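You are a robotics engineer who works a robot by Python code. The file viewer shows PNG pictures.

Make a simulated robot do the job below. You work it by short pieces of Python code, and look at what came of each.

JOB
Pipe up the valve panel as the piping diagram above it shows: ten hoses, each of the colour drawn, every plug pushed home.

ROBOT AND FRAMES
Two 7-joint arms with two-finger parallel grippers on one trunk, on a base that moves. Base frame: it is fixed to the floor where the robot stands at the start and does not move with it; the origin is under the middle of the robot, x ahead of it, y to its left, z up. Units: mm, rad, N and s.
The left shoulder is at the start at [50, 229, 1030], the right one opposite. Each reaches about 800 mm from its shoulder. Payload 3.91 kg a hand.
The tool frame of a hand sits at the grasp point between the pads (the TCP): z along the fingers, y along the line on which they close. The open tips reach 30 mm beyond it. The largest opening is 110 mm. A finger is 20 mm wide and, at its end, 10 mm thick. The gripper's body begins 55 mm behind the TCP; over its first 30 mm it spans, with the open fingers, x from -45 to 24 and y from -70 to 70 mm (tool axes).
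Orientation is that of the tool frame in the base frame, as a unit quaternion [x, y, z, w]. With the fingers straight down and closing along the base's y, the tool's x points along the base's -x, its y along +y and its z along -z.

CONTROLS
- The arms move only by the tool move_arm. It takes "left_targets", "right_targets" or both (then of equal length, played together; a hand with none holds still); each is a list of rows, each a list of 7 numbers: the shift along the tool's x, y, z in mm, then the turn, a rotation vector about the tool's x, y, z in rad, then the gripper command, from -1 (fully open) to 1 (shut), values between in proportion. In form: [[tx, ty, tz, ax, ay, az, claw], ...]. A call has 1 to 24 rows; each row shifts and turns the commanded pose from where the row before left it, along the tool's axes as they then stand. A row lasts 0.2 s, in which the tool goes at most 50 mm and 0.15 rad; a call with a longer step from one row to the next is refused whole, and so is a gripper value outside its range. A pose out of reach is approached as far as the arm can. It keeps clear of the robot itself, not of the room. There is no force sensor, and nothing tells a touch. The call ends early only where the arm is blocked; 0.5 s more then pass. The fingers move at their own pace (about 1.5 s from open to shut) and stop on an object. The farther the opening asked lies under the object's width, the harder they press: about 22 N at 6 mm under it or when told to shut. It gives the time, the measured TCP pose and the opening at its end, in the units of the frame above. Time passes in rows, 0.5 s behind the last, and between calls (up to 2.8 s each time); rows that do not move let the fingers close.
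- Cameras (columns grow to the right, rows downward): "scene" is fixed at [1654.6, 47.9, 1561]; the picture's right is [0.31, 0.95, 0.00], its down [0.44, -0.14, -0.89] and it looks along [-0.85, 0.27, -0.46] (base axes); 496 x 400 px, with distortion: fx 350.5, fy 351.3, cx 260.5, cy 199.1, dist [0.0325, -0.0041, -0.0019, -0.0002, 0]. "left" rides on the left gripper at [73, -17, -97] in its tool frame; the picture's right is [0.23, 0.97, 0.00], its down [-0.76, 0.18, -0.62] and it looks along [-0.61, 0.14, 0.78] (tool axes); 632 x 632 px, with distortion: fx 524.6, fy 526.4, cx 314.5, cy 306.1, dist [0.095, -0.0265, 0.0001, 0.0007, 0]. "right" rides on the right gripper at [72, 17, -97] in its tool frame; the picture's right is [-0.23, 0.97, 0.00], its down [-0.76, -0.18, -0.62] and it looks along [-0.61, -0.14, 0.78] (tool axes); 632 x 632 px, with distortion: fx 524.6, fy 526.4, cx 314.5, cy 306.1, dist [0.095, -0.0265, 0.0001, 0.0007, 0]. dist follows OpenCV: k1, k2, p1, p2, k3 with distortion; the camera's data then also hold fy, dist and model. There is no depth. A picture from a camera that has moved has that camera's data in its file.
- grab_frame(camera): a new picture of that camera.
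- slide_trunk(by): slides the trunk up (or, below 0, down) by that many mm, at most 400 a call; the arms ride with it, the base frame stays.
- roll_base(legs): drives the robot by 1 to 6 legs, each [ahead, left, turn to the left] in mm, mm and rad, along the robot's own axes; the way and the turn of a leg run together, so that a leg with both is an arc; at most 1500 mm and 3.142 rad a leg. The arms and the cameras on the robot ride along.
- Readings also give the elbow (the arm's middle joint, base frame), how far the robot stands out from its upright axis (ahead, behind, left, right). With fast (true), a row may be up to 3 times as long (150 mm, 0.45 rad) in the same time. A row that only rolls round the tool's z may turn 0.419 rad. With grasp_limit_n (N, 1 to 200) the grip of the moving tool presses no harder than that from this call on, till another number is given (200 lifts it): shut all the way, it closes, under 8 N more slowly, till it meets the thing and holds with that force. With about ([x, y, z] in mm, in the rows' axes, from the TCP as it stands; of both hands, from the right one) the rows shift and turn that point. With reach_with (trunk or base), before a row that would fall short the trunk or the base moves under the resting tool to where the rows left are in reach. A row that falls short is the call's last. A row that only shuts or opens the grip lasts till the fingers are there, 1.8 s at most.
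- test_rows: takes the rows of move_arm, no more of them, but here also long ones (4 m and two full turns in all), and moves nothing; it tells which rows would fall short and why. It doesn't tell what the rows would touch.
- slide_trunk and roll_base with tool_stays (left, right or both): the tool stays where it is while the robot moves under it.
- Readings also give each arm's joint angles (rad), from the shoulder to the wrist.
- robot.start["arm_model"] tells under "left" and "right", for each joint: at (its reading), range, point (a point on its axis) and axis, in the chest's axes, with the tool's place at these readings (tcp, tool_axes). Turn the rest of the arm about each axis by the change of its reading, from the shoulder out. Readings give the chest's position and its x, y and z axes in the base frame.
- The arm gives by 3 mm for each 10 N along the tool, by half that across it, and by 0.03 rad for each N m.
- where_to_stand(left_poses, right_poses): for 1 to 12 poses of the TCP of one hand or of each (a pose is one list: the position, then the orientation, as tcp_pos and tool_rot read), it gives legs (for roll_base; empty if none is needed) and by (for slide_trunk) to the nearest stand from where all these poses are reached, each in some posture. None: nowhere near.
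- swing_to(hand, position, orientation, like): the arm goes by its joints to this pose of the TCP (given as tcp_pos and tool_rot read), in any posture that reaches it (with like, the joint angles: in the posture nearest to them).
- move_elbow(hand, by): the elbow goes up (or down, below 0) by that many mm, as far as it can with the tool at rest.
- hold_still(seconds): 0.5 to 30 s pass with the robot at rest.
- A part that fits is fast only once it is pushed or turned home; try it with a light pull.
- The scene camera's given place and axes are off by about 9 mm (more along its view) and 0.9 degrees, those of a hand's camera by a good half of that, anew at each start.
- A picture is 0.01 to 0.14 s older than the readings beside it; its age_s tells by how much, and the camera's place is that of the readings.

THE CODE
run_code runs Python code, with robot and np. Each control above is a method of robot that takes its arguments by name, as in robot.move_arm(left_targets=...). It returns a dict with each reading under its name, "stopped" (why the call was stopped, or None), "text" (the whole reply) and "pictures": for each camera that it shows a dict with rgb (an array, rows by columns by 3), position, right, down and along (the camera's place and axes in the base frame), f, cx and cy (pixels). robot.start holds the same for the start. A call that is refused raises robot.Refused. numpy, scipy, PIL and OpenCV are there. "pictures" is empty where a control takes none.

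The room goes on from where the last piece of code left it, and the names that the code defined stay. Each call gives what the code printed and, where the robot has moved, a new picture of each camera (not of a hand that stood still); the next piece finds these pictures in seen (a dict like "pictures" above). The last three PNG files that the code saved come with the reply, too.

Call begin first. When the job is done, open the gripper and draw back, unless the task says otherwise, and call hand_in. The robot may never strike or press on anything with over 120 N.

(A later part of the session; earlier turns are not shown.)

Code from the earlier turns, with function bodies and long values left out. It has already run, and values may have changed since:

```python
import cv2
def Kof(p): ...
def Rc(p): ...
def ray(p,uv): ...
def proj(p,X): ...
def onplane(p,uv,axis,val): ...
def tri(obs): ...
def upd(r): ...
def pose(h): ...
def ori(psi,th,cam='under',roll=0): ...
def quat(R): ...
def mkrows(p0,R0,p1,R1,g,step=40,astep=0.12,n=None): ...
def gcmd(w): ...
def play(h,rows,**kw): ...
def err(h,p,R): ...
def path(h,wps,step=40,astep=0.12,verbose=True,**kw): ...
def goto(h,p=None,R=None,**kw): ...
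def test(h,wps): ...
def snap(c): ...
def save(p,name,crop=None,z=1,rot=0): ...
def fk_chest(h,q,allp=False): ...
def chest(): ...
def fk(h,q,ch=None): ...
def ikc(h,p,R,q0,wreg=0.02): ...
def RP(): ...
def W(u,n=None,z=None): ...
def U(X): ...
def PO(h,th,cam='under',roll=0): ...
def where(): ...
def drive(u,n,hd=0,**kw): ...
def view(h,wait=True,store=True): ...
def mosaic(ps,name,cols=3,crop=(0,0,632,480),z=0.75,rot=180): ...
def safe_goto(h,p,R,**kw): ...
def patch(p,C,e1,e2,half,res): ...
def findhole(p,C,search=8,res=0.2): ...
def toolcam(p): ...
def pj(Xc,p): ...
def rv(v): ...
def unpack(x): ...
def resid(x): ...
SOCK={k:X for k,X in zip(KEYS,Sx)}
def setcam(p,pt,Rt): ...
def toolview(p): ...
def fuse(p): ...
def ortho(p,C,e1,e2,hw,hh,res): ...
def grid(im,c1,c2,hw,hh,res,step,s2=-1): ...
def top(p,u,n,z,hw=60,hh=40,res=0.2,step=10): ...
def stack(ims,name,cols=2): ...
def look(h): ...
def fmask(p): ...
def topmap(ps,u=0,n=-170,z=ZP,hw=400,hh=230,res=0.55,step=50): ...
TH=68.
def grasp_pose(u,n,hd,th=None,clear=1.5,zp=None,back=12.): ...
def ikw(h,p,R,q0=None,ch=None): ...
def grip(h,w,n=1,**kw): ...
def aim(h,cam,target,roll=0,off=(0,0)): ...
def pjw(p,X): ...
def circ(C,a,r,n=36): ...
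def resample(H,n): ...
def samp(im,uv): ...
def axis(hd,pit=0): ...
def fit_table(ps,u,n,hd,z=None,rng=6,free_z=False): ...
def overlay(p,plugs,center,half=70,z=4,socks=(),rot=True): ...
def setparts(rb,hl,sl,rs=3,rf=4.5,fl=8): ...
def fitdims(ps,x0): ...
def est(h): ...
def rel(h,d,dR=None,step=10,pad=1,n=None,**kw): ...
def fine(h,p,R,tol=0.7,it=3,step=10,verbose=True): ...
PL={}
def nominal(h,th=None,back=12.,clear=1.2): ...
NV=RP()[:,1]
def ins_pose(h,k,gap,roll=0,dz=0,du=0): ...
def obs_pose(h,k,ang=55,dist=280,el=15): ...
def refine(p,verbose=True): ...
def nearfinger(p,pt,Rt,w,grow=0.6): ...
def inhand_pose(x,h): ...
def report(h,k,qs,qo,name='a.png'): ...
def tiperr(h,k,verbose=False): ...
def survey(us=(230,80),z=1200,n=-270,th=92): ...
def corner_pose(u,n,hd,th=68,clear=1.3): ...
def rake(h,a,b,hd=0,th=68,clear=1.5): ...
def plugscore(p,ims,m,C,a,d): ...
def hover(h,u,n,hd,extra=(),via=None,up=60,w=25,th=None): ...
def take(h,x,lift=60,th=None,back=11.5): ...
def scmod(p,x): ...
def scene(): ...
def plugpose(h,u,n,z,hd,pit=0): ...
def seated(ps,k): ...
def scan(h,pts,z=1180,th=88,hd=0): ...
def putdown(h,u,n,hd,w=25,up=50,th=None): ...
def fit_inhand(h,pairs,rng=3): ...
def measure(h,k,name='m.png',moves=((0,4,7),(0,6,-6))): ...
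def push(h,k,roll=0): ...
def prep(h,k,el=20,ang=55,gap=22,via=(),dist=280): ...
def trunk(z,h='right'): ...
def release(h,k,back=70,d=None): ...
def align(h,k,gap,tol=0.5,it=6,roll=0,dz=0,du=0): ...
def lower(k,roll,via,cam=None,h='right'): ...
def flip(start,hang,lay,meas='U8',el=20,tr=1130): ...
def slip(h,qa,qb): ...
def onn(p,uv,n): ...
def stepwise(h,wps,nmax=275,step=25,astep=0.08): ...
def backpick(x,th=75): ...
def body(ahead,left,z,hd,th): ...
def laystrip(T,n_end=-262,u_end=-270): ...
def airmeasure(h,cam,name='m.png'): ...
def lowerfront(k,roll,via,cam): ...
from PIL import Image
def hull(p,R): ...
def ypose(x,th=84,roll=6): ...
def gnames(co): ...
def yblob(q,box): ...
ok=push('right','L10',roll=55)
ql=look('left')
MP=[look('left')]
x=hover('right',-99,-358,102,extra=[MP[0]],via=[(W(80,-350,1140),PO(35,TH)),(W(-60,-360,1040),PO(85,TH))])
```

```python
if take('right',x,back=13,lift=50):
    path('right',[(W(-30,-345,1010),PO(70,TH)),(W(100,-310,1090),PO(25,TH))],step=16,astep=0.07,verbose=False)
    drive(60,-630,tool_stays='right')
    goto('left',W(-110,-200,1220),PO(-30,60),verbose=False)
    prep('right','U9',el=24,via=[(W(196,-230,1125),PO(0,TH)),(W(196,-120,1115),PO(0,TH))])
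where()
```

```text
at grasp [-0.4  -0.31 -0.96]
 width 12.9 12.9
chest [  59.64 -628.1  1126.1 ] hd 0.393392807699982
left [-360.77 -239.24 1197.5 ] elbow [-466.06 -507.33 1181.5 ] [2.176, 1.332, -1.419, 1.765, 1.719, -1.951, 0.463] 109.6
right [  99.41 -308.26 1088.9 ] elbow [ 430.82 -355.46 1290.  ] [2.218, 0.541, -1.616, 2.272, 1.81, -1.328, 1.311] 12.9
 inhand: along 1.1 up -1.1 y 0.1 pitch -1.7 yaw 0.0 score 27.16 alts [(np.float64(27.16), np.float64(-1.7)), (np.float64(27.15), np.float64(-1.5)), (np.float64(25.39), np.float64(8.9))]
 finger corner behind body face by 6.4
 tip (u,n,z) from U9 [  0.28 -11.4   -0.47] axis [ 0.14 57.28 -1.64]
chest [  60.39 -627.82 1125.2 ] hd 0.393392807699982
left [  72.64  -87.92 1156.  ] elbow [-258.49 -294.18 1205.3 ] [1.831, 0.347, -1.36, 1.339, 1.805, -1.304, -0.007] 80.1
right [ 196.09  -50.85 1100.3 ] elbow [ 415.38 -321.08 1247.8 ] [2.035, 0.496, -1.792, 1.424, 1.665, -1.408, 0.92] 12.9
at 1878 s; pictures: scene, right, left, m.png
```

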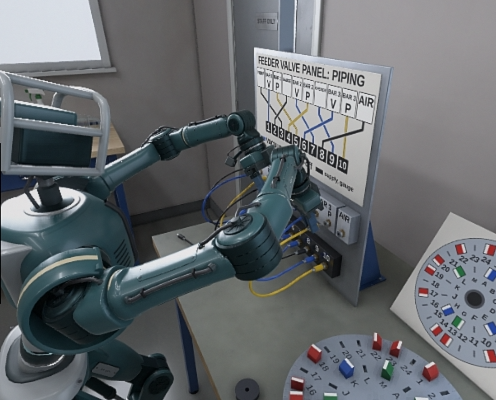

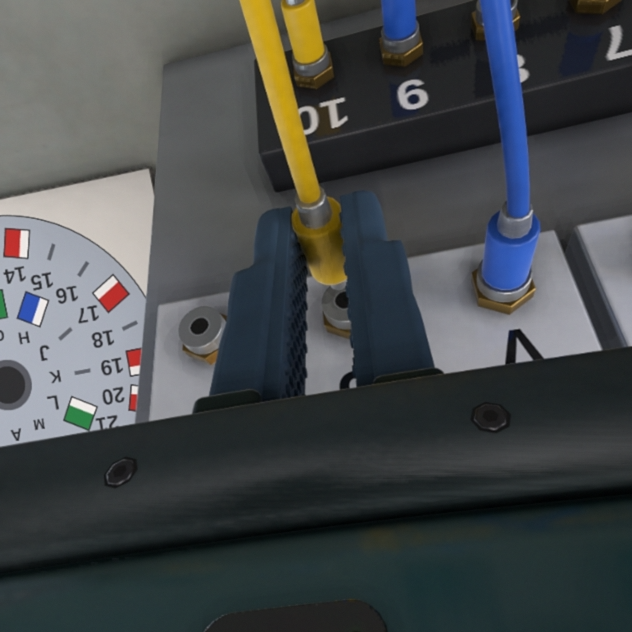

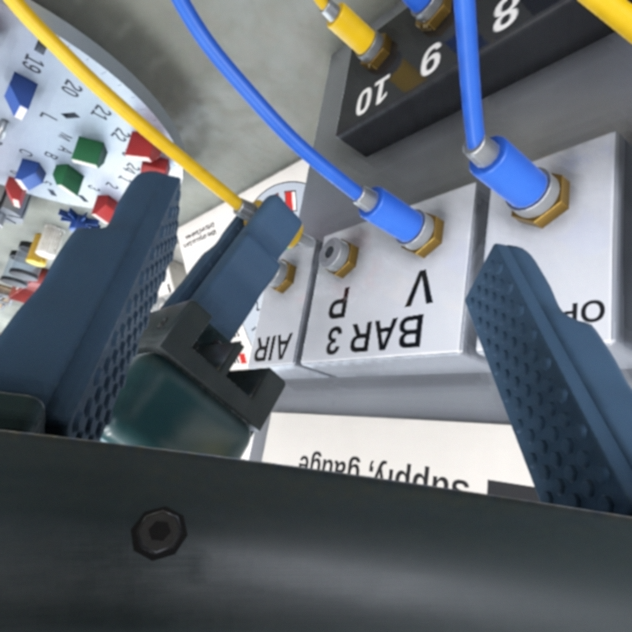

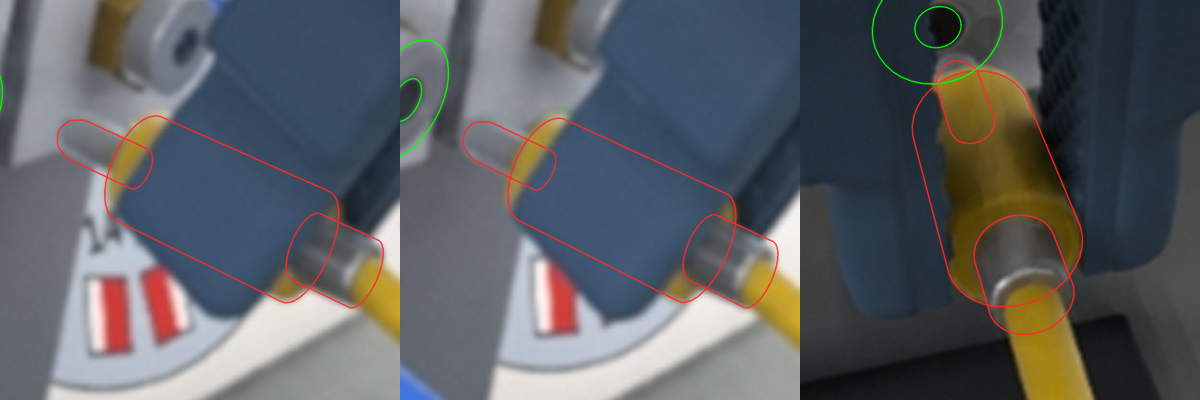

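```python
PL['right']=inhand_pose([0,0.2,0,1.0/3,0],'right')
ok=push('right','U9')
if not ok and tiperr('right','U9')[0][1]<0: ok=push('right','U9')
print(ok)
if ok: release('right','U9')
where()
```

```text
align [0.3, 0.7, 1.2, 0.3] [-0.15 -3.96  0.26]
 push 5.5 [-0.6   3.81 -0.77] (0, 0, 1.0)
 push 10.5 [-0.04  7.8  -0.23] (0, 0, 1.0)
 push 14.5 [ 0.09 11.32 -0.41] (0, 0, 1.0)
 push 17.5 [-0.01 13.32 -0.39] (0, 0, 0.99)
 push 19.5 [ 0.12 13.71 -0.67] (0, 0, 0.99)
 pull 10.9 [-0.34 12.76  0.05] (0, 0, 0.99)
False
chest [  59.12 -628.83 1126.7 ] hd 0.393392807699982
left [  71.45  -85.91 1154.  ] elbow [-258.72 -293.73 1204.9 ] [1.829, 0.349, -1.361, 1.34, 1.803, -1.302, -0.005] 80.1
right [ 194.4   -25.45 1100.2 ] elbow [ 404.93 -313.02 1245.  ] [2.005, 0.447, -1.792, 1.295, 1.672, -1.393, 0.838] 12.9
at 1892 s; pictures: scene, right
```

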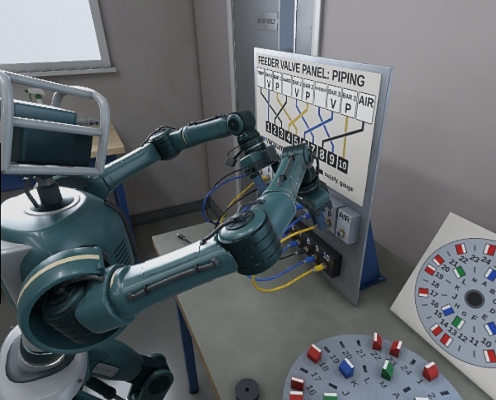

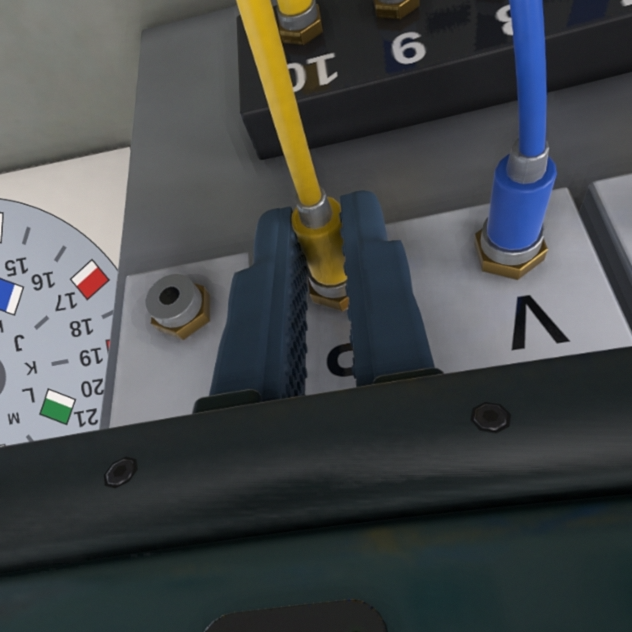

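```python
ims=[]
def shot(tag):
    e,qs=tiperr('right','U9');qo=refine(look('left'),False);uv=pjw(qo,SOCK['U9'])[0].astype(int)
    ims.append(cv2.resize(qo['rgb'][uv[1]-40:uv[1]+40,uv[0]-50:uv[0]+40],None,fx=4,fy=4,interpolation=cv2.INTER_CUBIC)[::-1,::-1]);print(tag,e)
shot('rest')
rel('right',NV*6,step=1.5);shot('push')
rel('right',-NV*9.5,step=1.5);shot('pull')
upd(robot.hold_still(seconds=0.5));shot('pull')
rel('right',NV*3.5,step=1.5)
Image.fromarray(np.hstack(ims)).save('a.png')
```

```text
rest [-0.24 12.97 -0.05]
push [-0.05 13.44 -0.55]
pull [-0.09 13.32 -0.29]
pull [-0.08 13.31 -0.29]
at 1900 s; pictures: scene, a.png
```

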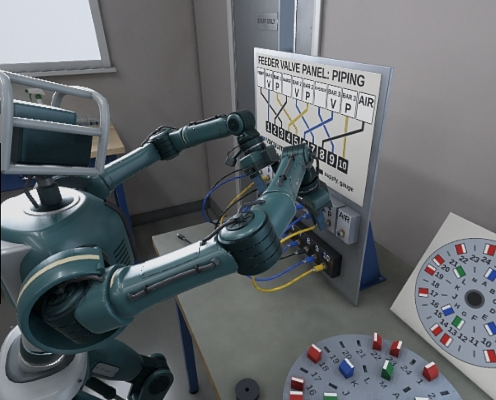

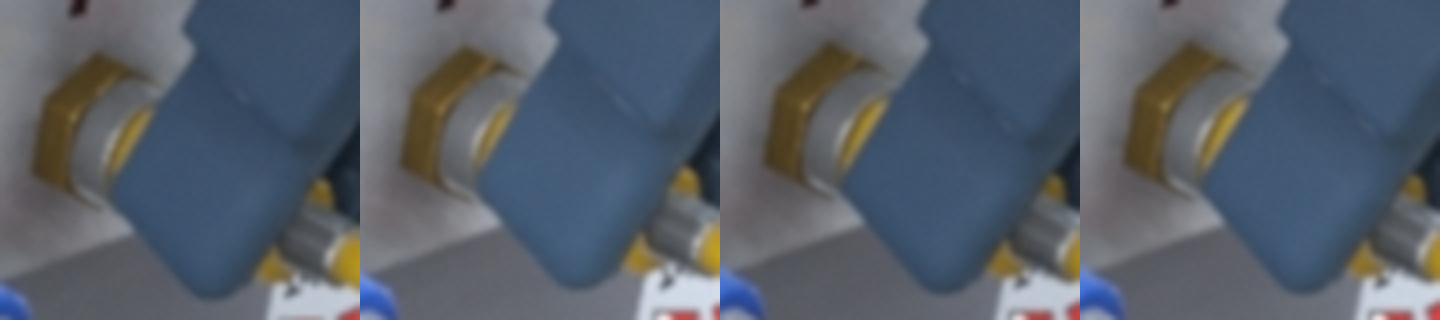

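```python
release('right','U9')
path('right',[(W(220,-130,1215),PO(0,70)),(W(230,-260,1200),PO(0,75))],verbose=False)
path('left',[(W(0,-150,1210),PO(-40,60)),(W(-120,-270,1200),PO(0,75))],verbose=False)
drive(-100,-720)
goto('left',W(-230,-370,1170),PO(0,86),verbose=False);grip('left',110)
MP=[look('left')]
save(topmap(MP,u=-130,n=-250,hw=260,hh=130,res=0.5),'a.png');where()
```

```text
U9 gap to socket 0.5 -0.4
left at [667.3, 124.7, 1197.6] err [-3.3   0.25 -2.4 ] [-0.06 -0.29 -0.17] w 80.1
chest [ -99.1  -718.96 1124.3 ] hd 0.3877420953081696
left [-281.59 -359.74 1198.8 ] elbow [-545.04 -500.31 1268.6 ] [2.26, 0.834, -1.464, 1.974, 2.021, -1.827, 1.208] 80.1
right [  73.5  -350.38 1197.7 ] elbow [ 338.45 -507.93 1288.3 ] [2.384, 0.803, -1.63, 1.955, 2.051, -1.74, 1.189] 23.7
chest [-100.57 -720.55 1124.2 ] hd 0.393392807699982
left [-230.59 -371.38 1169.9 ] elbow [-507.32 -466.67 1275.6 ] [2.192, 0.668, -1.491, 1.916, 2.136, -1.806, 1.33] 110.1
right [  73.37 -351.78 1197.  ] elbow [ 338.45 -507.93 1288.3 ] [2.384, 0.803, -1.63, 1.955, 2.051, -1.74, 1.189] 23.7
at 1913 s; pictures: scene, right, left, s.png, a.png
```

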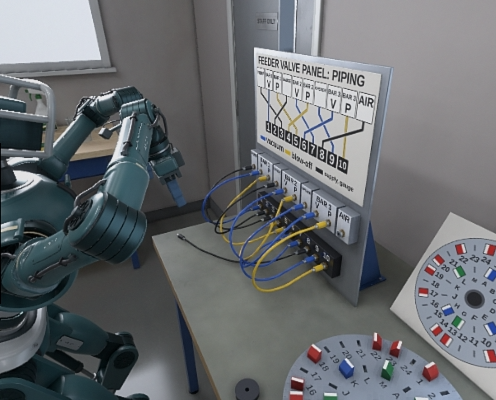

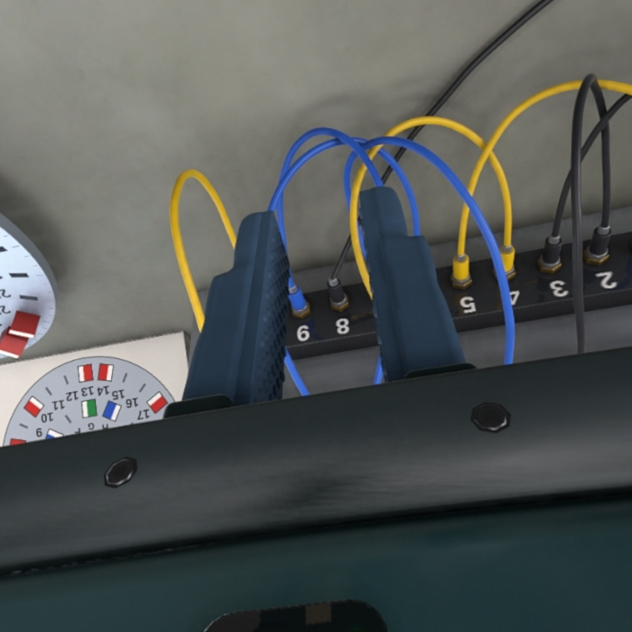

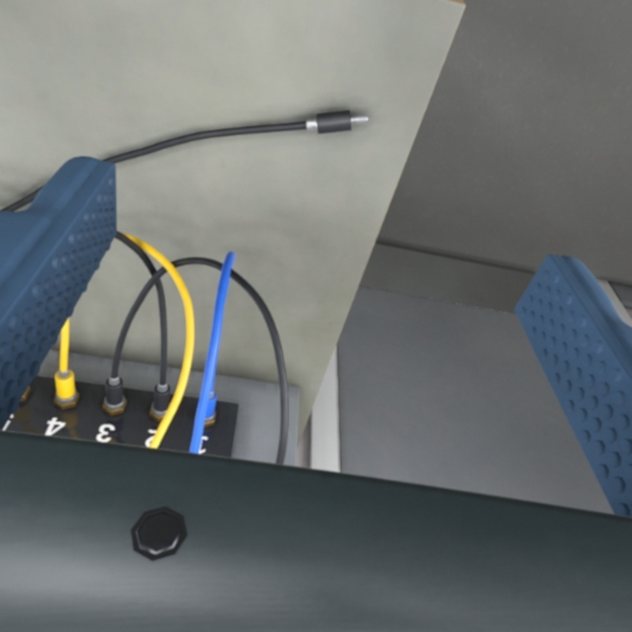

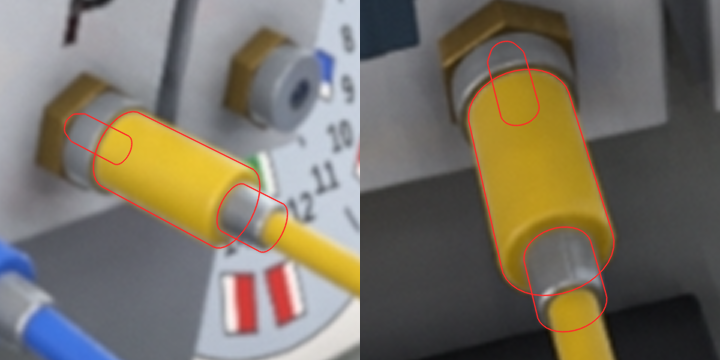

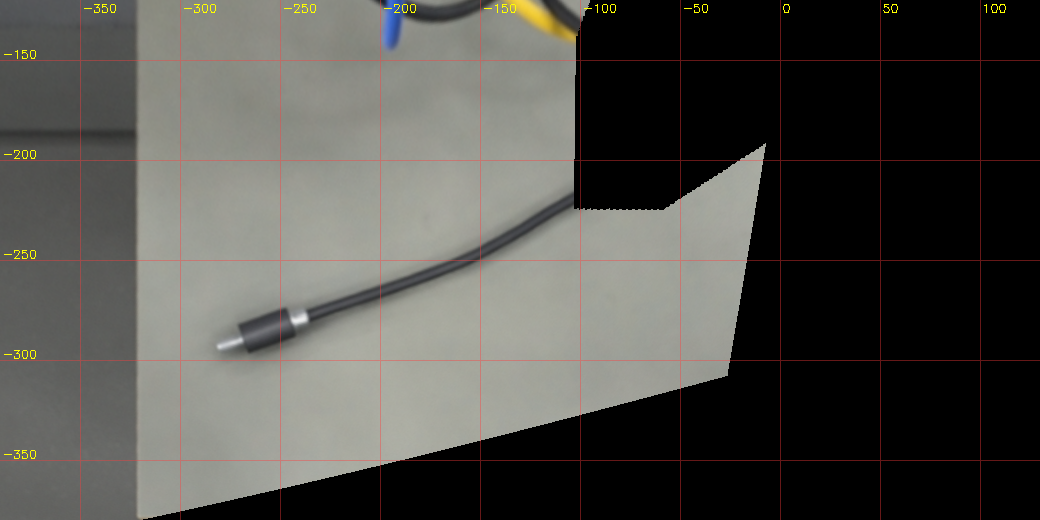

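```python
goto('left',W(-540,-330,1200),PO(0,70),verbose=False)
x=hover('right',-257,-285,108,extra=[MP[0]],via=[(W(-60,-360,1150),PO(40,TH)),(W(-210,-330,1050),PO(95,TH)),(W(-232,-300,965),PO(105,TH))])
where()
if x is not None and take('right',x,back=13,lift=40):
    path('right',[(W(-190,-320,950),PO(95,TH)),(W(-60,-335,1010),PO(60,TH))],step=14,astep=0.07,verbose=False)
    drive(30,-720,tool_stays='right')
    path('right',[(W(60,-310,1075),PO(20,TH)),(W(150,-295,1080),PO(0,TH))],step=12,astep=0.06,verbose=False)
    safe_goto('left',*aim('left',W(-130,-420,1150),W(170,-200,930)),verbose=False)
where()
```

```text
plug [-257.79 -285.39  109.41  857.      0.  ] 7.49
chest [-100.57 -720.55 1124.  ] hd 0.393392807699982
left [-539.79 -330.89 1199.3 ] elbow [-629.81 -603.56 1180.  ] [2.231, 1.347, -1.48, 1.714, 1.705, -1.946, 0.391] 110.1
right [-236.31 -278.4   943.  ] elbow [ 111.91 -357.17 1127.4 ] [1.583, 0.021, -1.607, 1.304, 1.819, -1.23, -0.639] 23.7
 at grasp [ 0.68 -0.02  0.43]
 width 12.9 12.9
chest [  29.28 -719.95 1129.2 ] hd 0.3057929729471738
left [-410.46 -329.7  1198.8 ] elbow [-497.78 -605.14 1183.3 ] [2.217, 1.356, -1.471, 1.723, 1.703, -1.941, 0.393] 110.1
right [ -60.79 -336.39 1011.1 ] elbow [ 301.17 -375.03 1216.4 ] [1.866, 0.204, -1.669, 1.854, 1.611, -1.145, 0.639] 12.9
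chest [  29.48 -720.59 1129.1 ] hd 0.3123848787186887
left [ -49.85 -351.52 1102.3 ] elbow [-419.49 -463.37 1215.3 ] [1.941, 0.838, -1.47, 2.162, 1.88, -1.25, 0.347] 110.1
right [ 150.83 -293.94 1079.1 ] elbow [ 438.52 -453.12 1254.7 ] [2.105, 0.689, -1.733, 2.068, 1.639, -1.459, 1.367] 12.9
at 1941 s; pictures: scene, right, left, h.png
```

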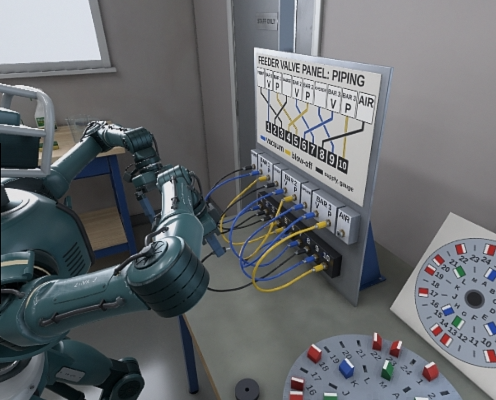

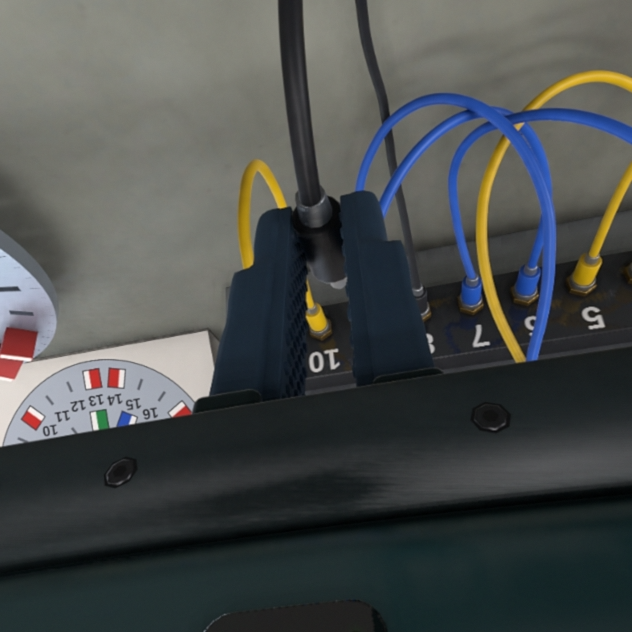

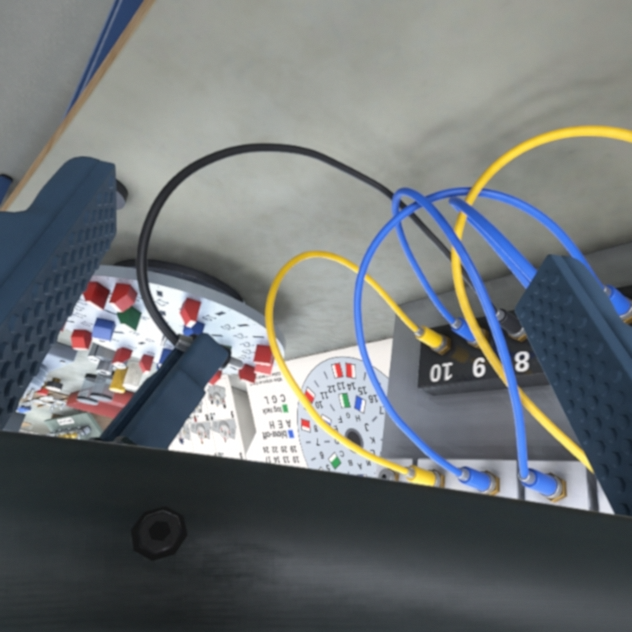

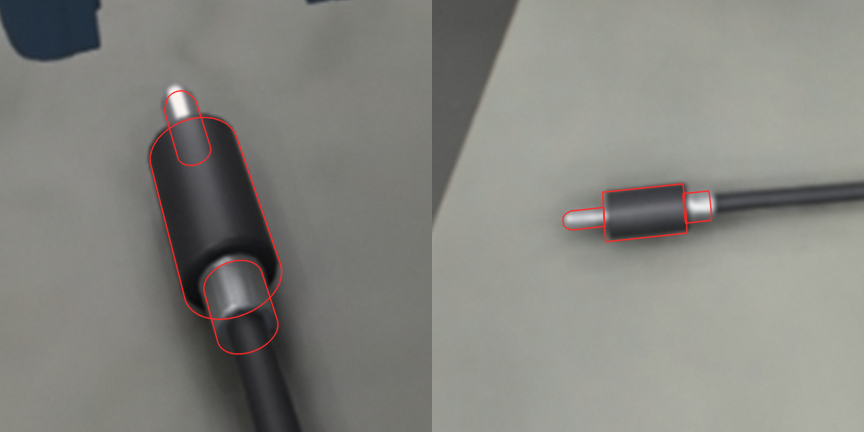

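```python
wp=[(W(215,-290,1030),PO(0,TH)),(W(280,-265,1000),PO(-5,TH)),(W(290,-225,1030),PO(-5,TH))]
t=test('right',wp);print(t)
path('right',wp,step=10,astep=0.05,verbose=False)
q=look('left');save(q,'a.png');save(scene(),'b.png',z=2)
where()
```

```text
every row is in reach
chest [  29.44 -720.79 1128.5 ] hd 0.31144466664498793
left [ -50.28 -351.04 1102.6 ] elbow [-416.3  -469.35 1213.1 ] [1.943, 0.84, -1.466, 2.161, 1.883, -1.251, 0.347] 110.1
right [ 289.92 -226.36 1029.8 ] elbow [ 508.1 -495.3 1202.7] [2.009, 0.99, -1.855, 1.92, 1.501, -1.365, 1.021] 12.9
at 1947 s; pictures: scene, right, a.png, b.png
```

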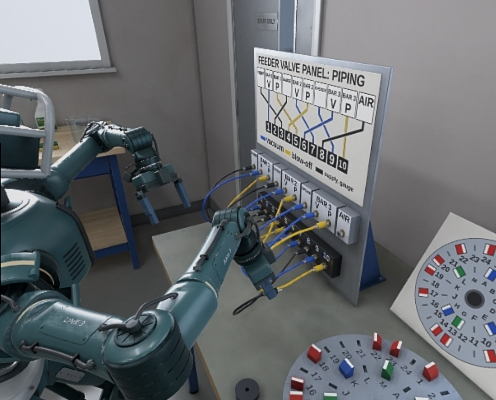

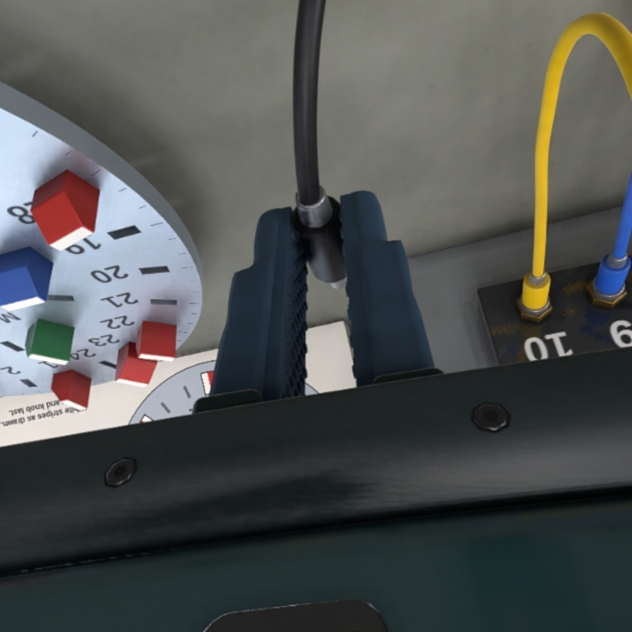

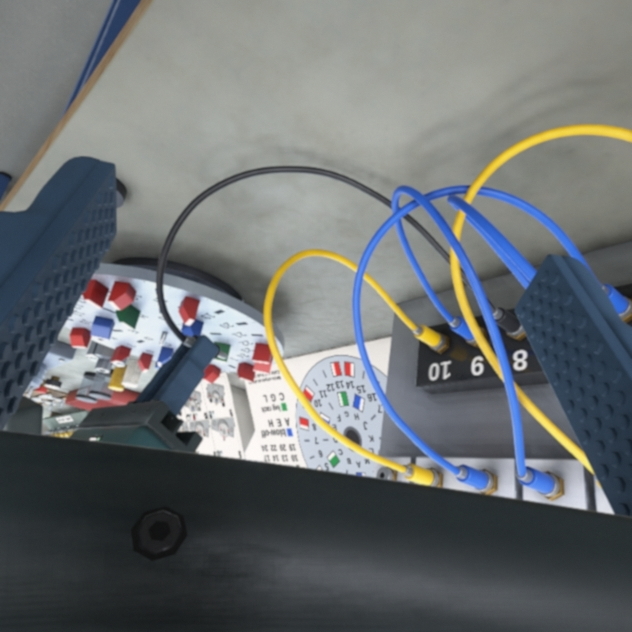

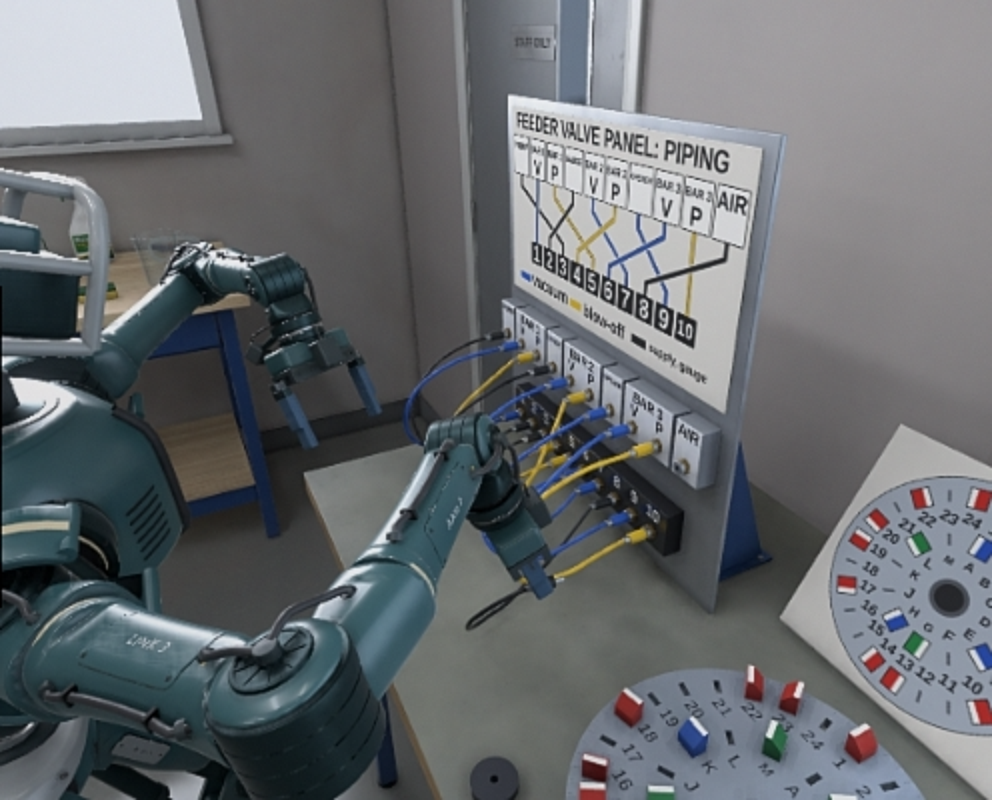

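```python
goto('left',W(-120,-300,1210),PO(-30,60),verbose=False)
drive(100,-635,tool_stays='right')
goto('left',W(-50,-200,1220),PO(-30,60),verbose=False)
prep('right','U10',el=24,via=[(W(295,-150,1040),PO(0,TH)),(W(285,-100,1075),PO(0,TH)),(W(262,-80,1100),PO(0,TH))])
where()
```

```text
chest [  99.82 -633.96 1126.2 ] hd 0.3123848787186887
left [ -48.49 -213.28 1209.8 ] elbow [-350.18 -407.76 1261.7 ] [2.192, 0.838, -1.464, 1.911, 1.866, -1.524, 0.641] 110.1
right [ 288.   -226.36 1032.  ] elbow [ 561.   -402.52 1220.5 ] [2.089, 0.92, -1.843, 2.241, 1.529, -1.424, 1.398] 12.9
 inhand: along 1.1 up -0.4 y 0.1 pitch 0.1 yaw 0.1 score 28.24 alts [(np.float64(28.23), np.float64(-0.0)), (np.float64(28.23), np.float64(0.1)), (np.float64(28.16), np.float64(0.1))]
 finger corner behind body face by 7.3
 tip (u,n,z) from U10 [ -1.08 -11.47  -0.88] axis [ 0.05 57.3   0.39]
chest [  99.18 -634.77 1127.1 ] hd 0.31144466664498793
left [ 127.91  -89.41 1153.7 ] elbow [-203.84 -300.73 1219.4 ] [1.873, 0.304, -1.436, 1.286, 1.859, -1.257, -0.021] 80.0
right [ 250.83  -51.85 1098.6 ] elbow [ 467.44 -328.64 1243.  ] [2.012, 0.532, -1.772, 1.421, 1.639, -1.405, 0.887] 12.9
at 1963 s; pictures: scene, right, left, m.png
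```

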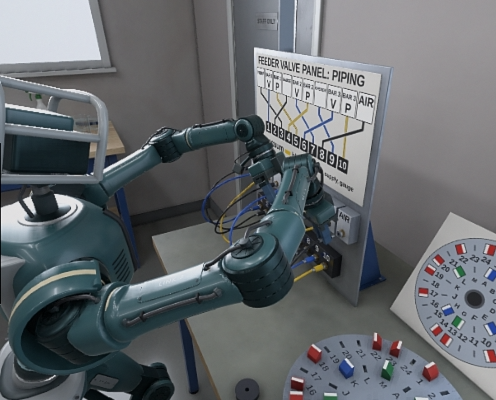

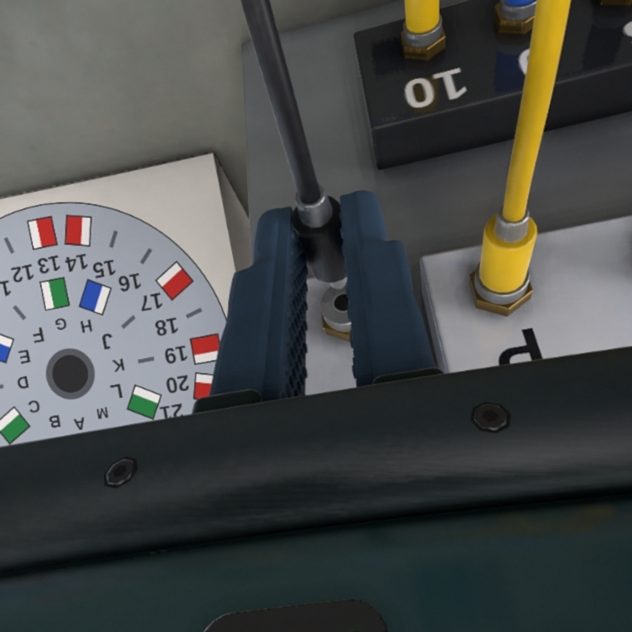

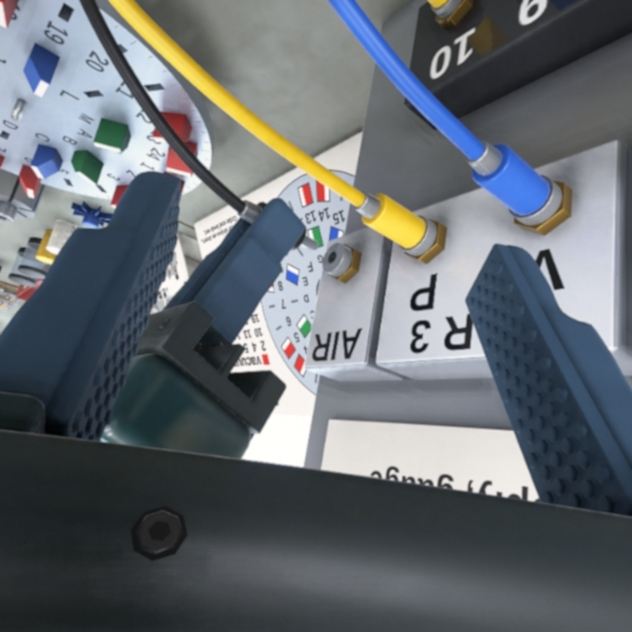

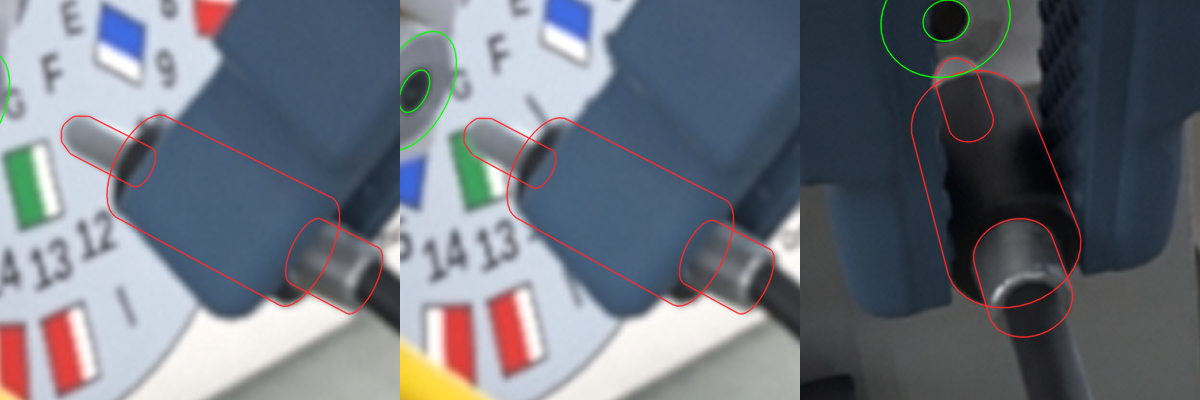

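```python
ok=push('right','U10')
if not ok and tiperr('right','U10')[0][1]<0: ok=push('right','U10')
print(ok)
if ok: release('right','U10')
where()
```

```text
align [1.3, 0.8, 0.4] [-0.3  -4.15  0.24]
 push 5.5 [-0.17  5.09 -0.68] (0, 0, 1.0)
 push 10.5 [-0.39  8.92 -0.31] (0, 0, 1.0)
 push 14.5 [ 0.35 10.51 -1.07] (0, 0, 0.99)
 push 17.5 [-0.45 13.63 -0.22] (0, 0, 0.99)
 push 19.5 [-0.64 13.56 -0.46] (0, 0, 1.0)
 pull 10.8 [-1.11 13.97 -0.58] (0, 0, 0.99)
True
U10 gap to socket -1.0 -1.1
chest [  98.08 -634.08 1125.5 ] hd 0.31144466664498793
left [ 129.09  -89.6  1153.8 ] elbow [-205.19 -297.17 1219.  ] [1.874, 0.304, -1.435, 1.283, 1.861, -1.258, -0.023] 80.0
right [ 251.29  -54.65 1162.9 ] elbow [ 454.57 -334.97 1267.  ] [2.096, 0.485, -1.719, 1.299, 1.709, -1.52, 0.808] 23.7
at 1979 s; pictures: scene, right, s.png
```

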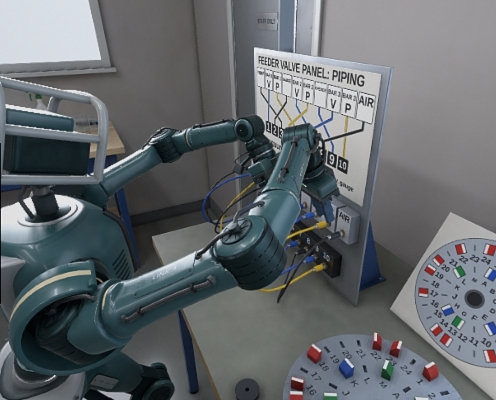

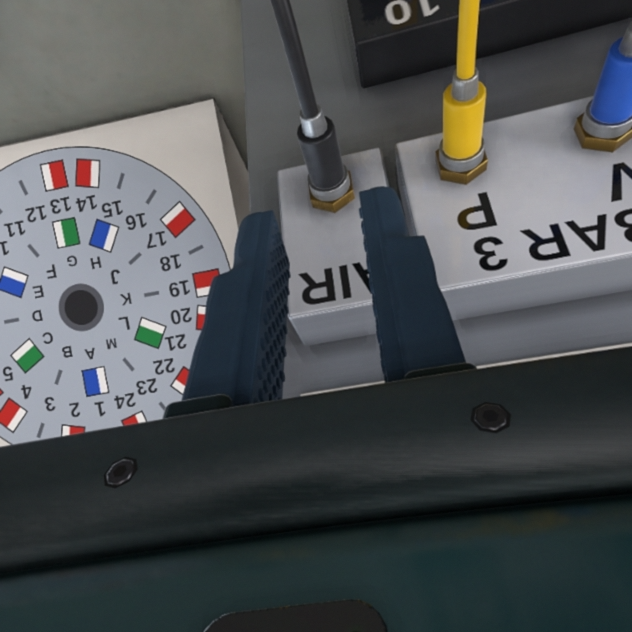

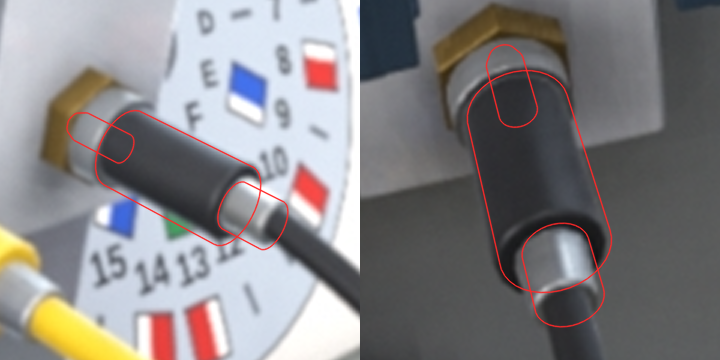

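```python
path('left',[(W(60,-150,1210),PO(-40,60)),(W(-80,-250,1210),PO(0,72))],verbose=False)
goto('right',W(250,-140,1215),PO(0,70),verbose=False)
grip('right',110);grip('left',110)
drive(0,-650,tool_stays='both')
INS=[]
for u_ in (230,140,50):
    if safe_goto('left',W(-250,-250,1210),PO(0,72),verbose=False) and safe_goto('right',W(u_,-105,1195),PO(0,72),verbose=False): INS.append(look('right'))
safe_goto('right',W(260,-250,1210),PO(0,72),verbose=False)
for u_ in (-230,-140,-50):
    if safe_goto('left',W(u_,-105,1195),PO(0,72),verbose=False): INS.append(look('left'))
safe_goto('left',W(-230,-250,1210),PO(0,72),verbose=False)
tiles=[]
for k in ['U%d'%i for i in range(1,11)]+['L%d'%i for i in range(1,11)]:
    C=SOCK[k]-NV*12;best=None
    for q in INS:
        uv=pjw(q,C)[0];m=fmask(q)
        if not(45<uv[0]<587 and 45<uv[1]<587): continue
        d=cv2.distanceTransform(m,cv2.DIST_L2,3)[int(uv[1]),int(uv[0])]
        s_=min(d,40)-abs(U(q['position'])[0]-U(C)[0])*0.1
        if best is None or s_>best[0]: best=(s_,q,uv)
    _,q,uv=best;dist=np.linalg.norm(q['position']-C);hf=int(524*30/dist)
    M=np.array([[-140/hf,0,140+uv[0]*140/hf],[0,-140/hf,140+uv[1]*140/hf]]);t_=cv2.warpAffine(q['rgb'],M,(280,280),flags=cv2.INTER_CUBIC).copy()
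    g=seated([q],k);cv2.putText(t_,'%s %.1f'%(k,g),(5,20),0,0.65,(255,60,60),2);tiles.append(t_);print(k,g,end='; ')
Image.fromarray(np.vstack([np.hstack(tiles[i*5:i*5+5]) for i in range(4)])).save('ins.png')
Image.fromarray(np.vstack([np.hstack([q['rgb'][:420][::-1,::-1] for q in INS[3:]]),np.hstack([q['rgb'][:420][::-1,::-1] for q in INS[2::-1]])])).save('views.png')
```

```text
chest [   0.57 -648.39 1126.5 ] hd 0.4046936712656901
left [ -82.44 -248.03 1209.4 ] elbow [-357.49 -392.71 1317.2 ] [2.311, 0.494, -1.578, 1.756, 1.972, -1.689, 1.278] 110.0
right [ 248.75 -136.59 1215.8 ] elbow [ 429.24 -408.79 1271.9 ] [2.238, 0.768, -1.676, 1.473, 1.785, -1.709, 0.716] 110.1
U1 -1.7; U2 -1.2; U3 -0.6; U4 -1.5; U5 -1.4; U6 0.0; U7 -0.3; U8 -0.4; U9 0.4; U10 -1.0; L1 -0.6; L2 -0.4; L3 -0.8; L4 -0.8; Traceback (most recent call last):
  File "code148", line 21, in <module>
    _,q,uv=best;dist=np.linalg.norm(q['position']-C);hf=int(524*30/dist)
    ^^^^^^
TypeError: cannot unpack non-iterable NoneType object
at 2003 s; pictures: scene, right, left
```

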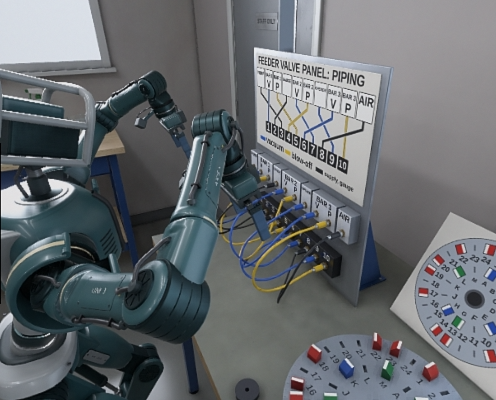

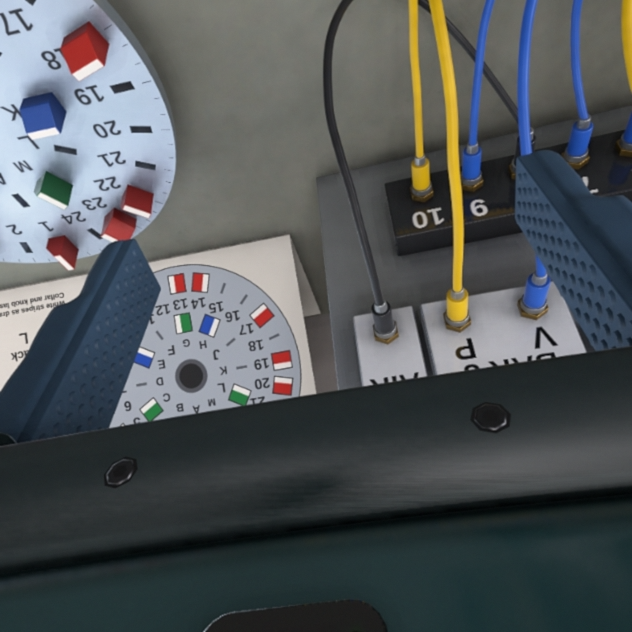

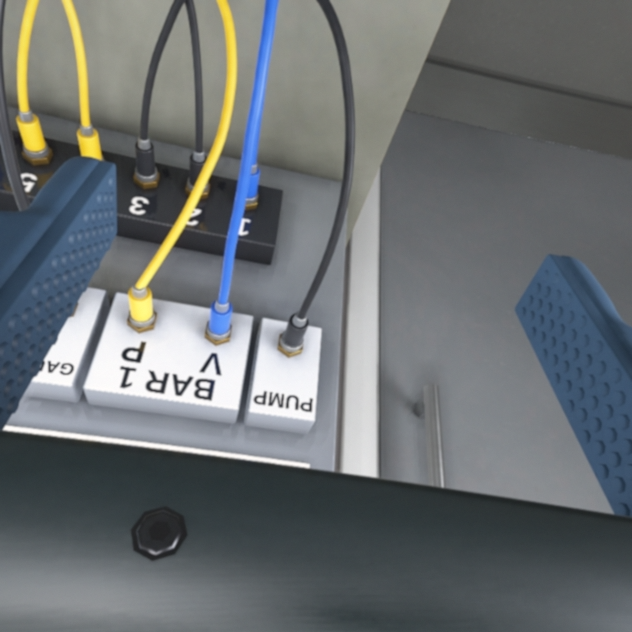

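```python
for u_ in (200,110,20):
    if safe_goto('right',W(u_,-140,1185),PO(0,80),verbose=False): INS.append(look('right'))
safe_goto('right',W(280,-280,1210),PO(0,72),verbose=False)
for u_ in (-190,-110,-30):
    if safe_goto('left',W(u_,-140,1185),PO(0,80),verbose=False): INS.append(look('left'))
safe_goto('left',W(-260,-280,1210),PO(0,72),verbose=False)
tiles=[]
for k in ['U%d'%i for i in range(1,11)]+['L%d'%i for i in range(1,11)]:
    C=SOCK[k]-NV*12;cand=[]
    for q in INS:
        uv=pjw(q,C)[0];m=fmask(q)
        if not(45<uv[0]<587 and 40<uv[1]<587): continue
        d=cv2.distanceTransform(m,cv2.DIST_L2,3)[int(uv[1]),int(uv[0])]
        if d<25: continue
        im_=cv2.GaussianBlur(q['rgb'].astype(np.float32),(0,0),0.8)
        s_=max(plugscore(q,im_,m,SOCK[k]-NV*(12.9+d_),NV,1.0) for d_ in (-1.5,-0.5,0.5,1.5,3,4.5))-abs(U(q['position'])[0]-U(C)[0])*0.02
        cand.append((s_,q,uv))
    cand.sort(key=lambda c_:-c_[0])
    _,q,uv=cand[0];dist=np.linalg.norm(q['position']-C);hf=int(524*30/dist)
    M=np.array([[-140/hf,0,140+uv[0]*140/hf],[0,-140/hf,140+uv[1]*140/hf]]);t_=cv2.warpAffine(q['rgb'],M,(280,280),flags=cv2.INTER_CUBIC).copy()
    g=seated([c_[1] for c_ in cand[:3]],k);cv2.putText(t_,'%s %.1f'%(k,g),(5,20),0,0.65,(255,60,60),2);tiles.append(t_);print(k,g,end='; ')
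Image.fromarray(np.vstack([np.hstack(tiles[i*5:i*5+5]) for i in range(4)])).save('ins.png')
Image.fromarray(np.vstack([np.hstack([q['rgb'][:420][::-1,::-1] for q in INS[9:]]),np.hstack([q['rgb'][:420][::-1,::-1] for q in INS[8:5:-1]])])).save('views.png')
```

```text
left at [582.7, 244.9, 1183.0] err [ 1.85  3.21 -2.  ] [-0.32  0.08 -0.09] w 110.0
U1 -1.7; U2 -1.4; U3 -0.9; U4 -2.5; U5 -0.6; U6 0.0; U7 -0.6; U8 -0.9; U9 0.4; U10 -1.1; L1 -0.6; L2 -0.4; L3 -0.6; L4 0.3; L5 0.0; L6 0.1; L7 -0.2; L8 -0.2; L9 -0.1; L10 0.4;
at 2016 s; pictures: scene, right, left, ins.png, views.png
```

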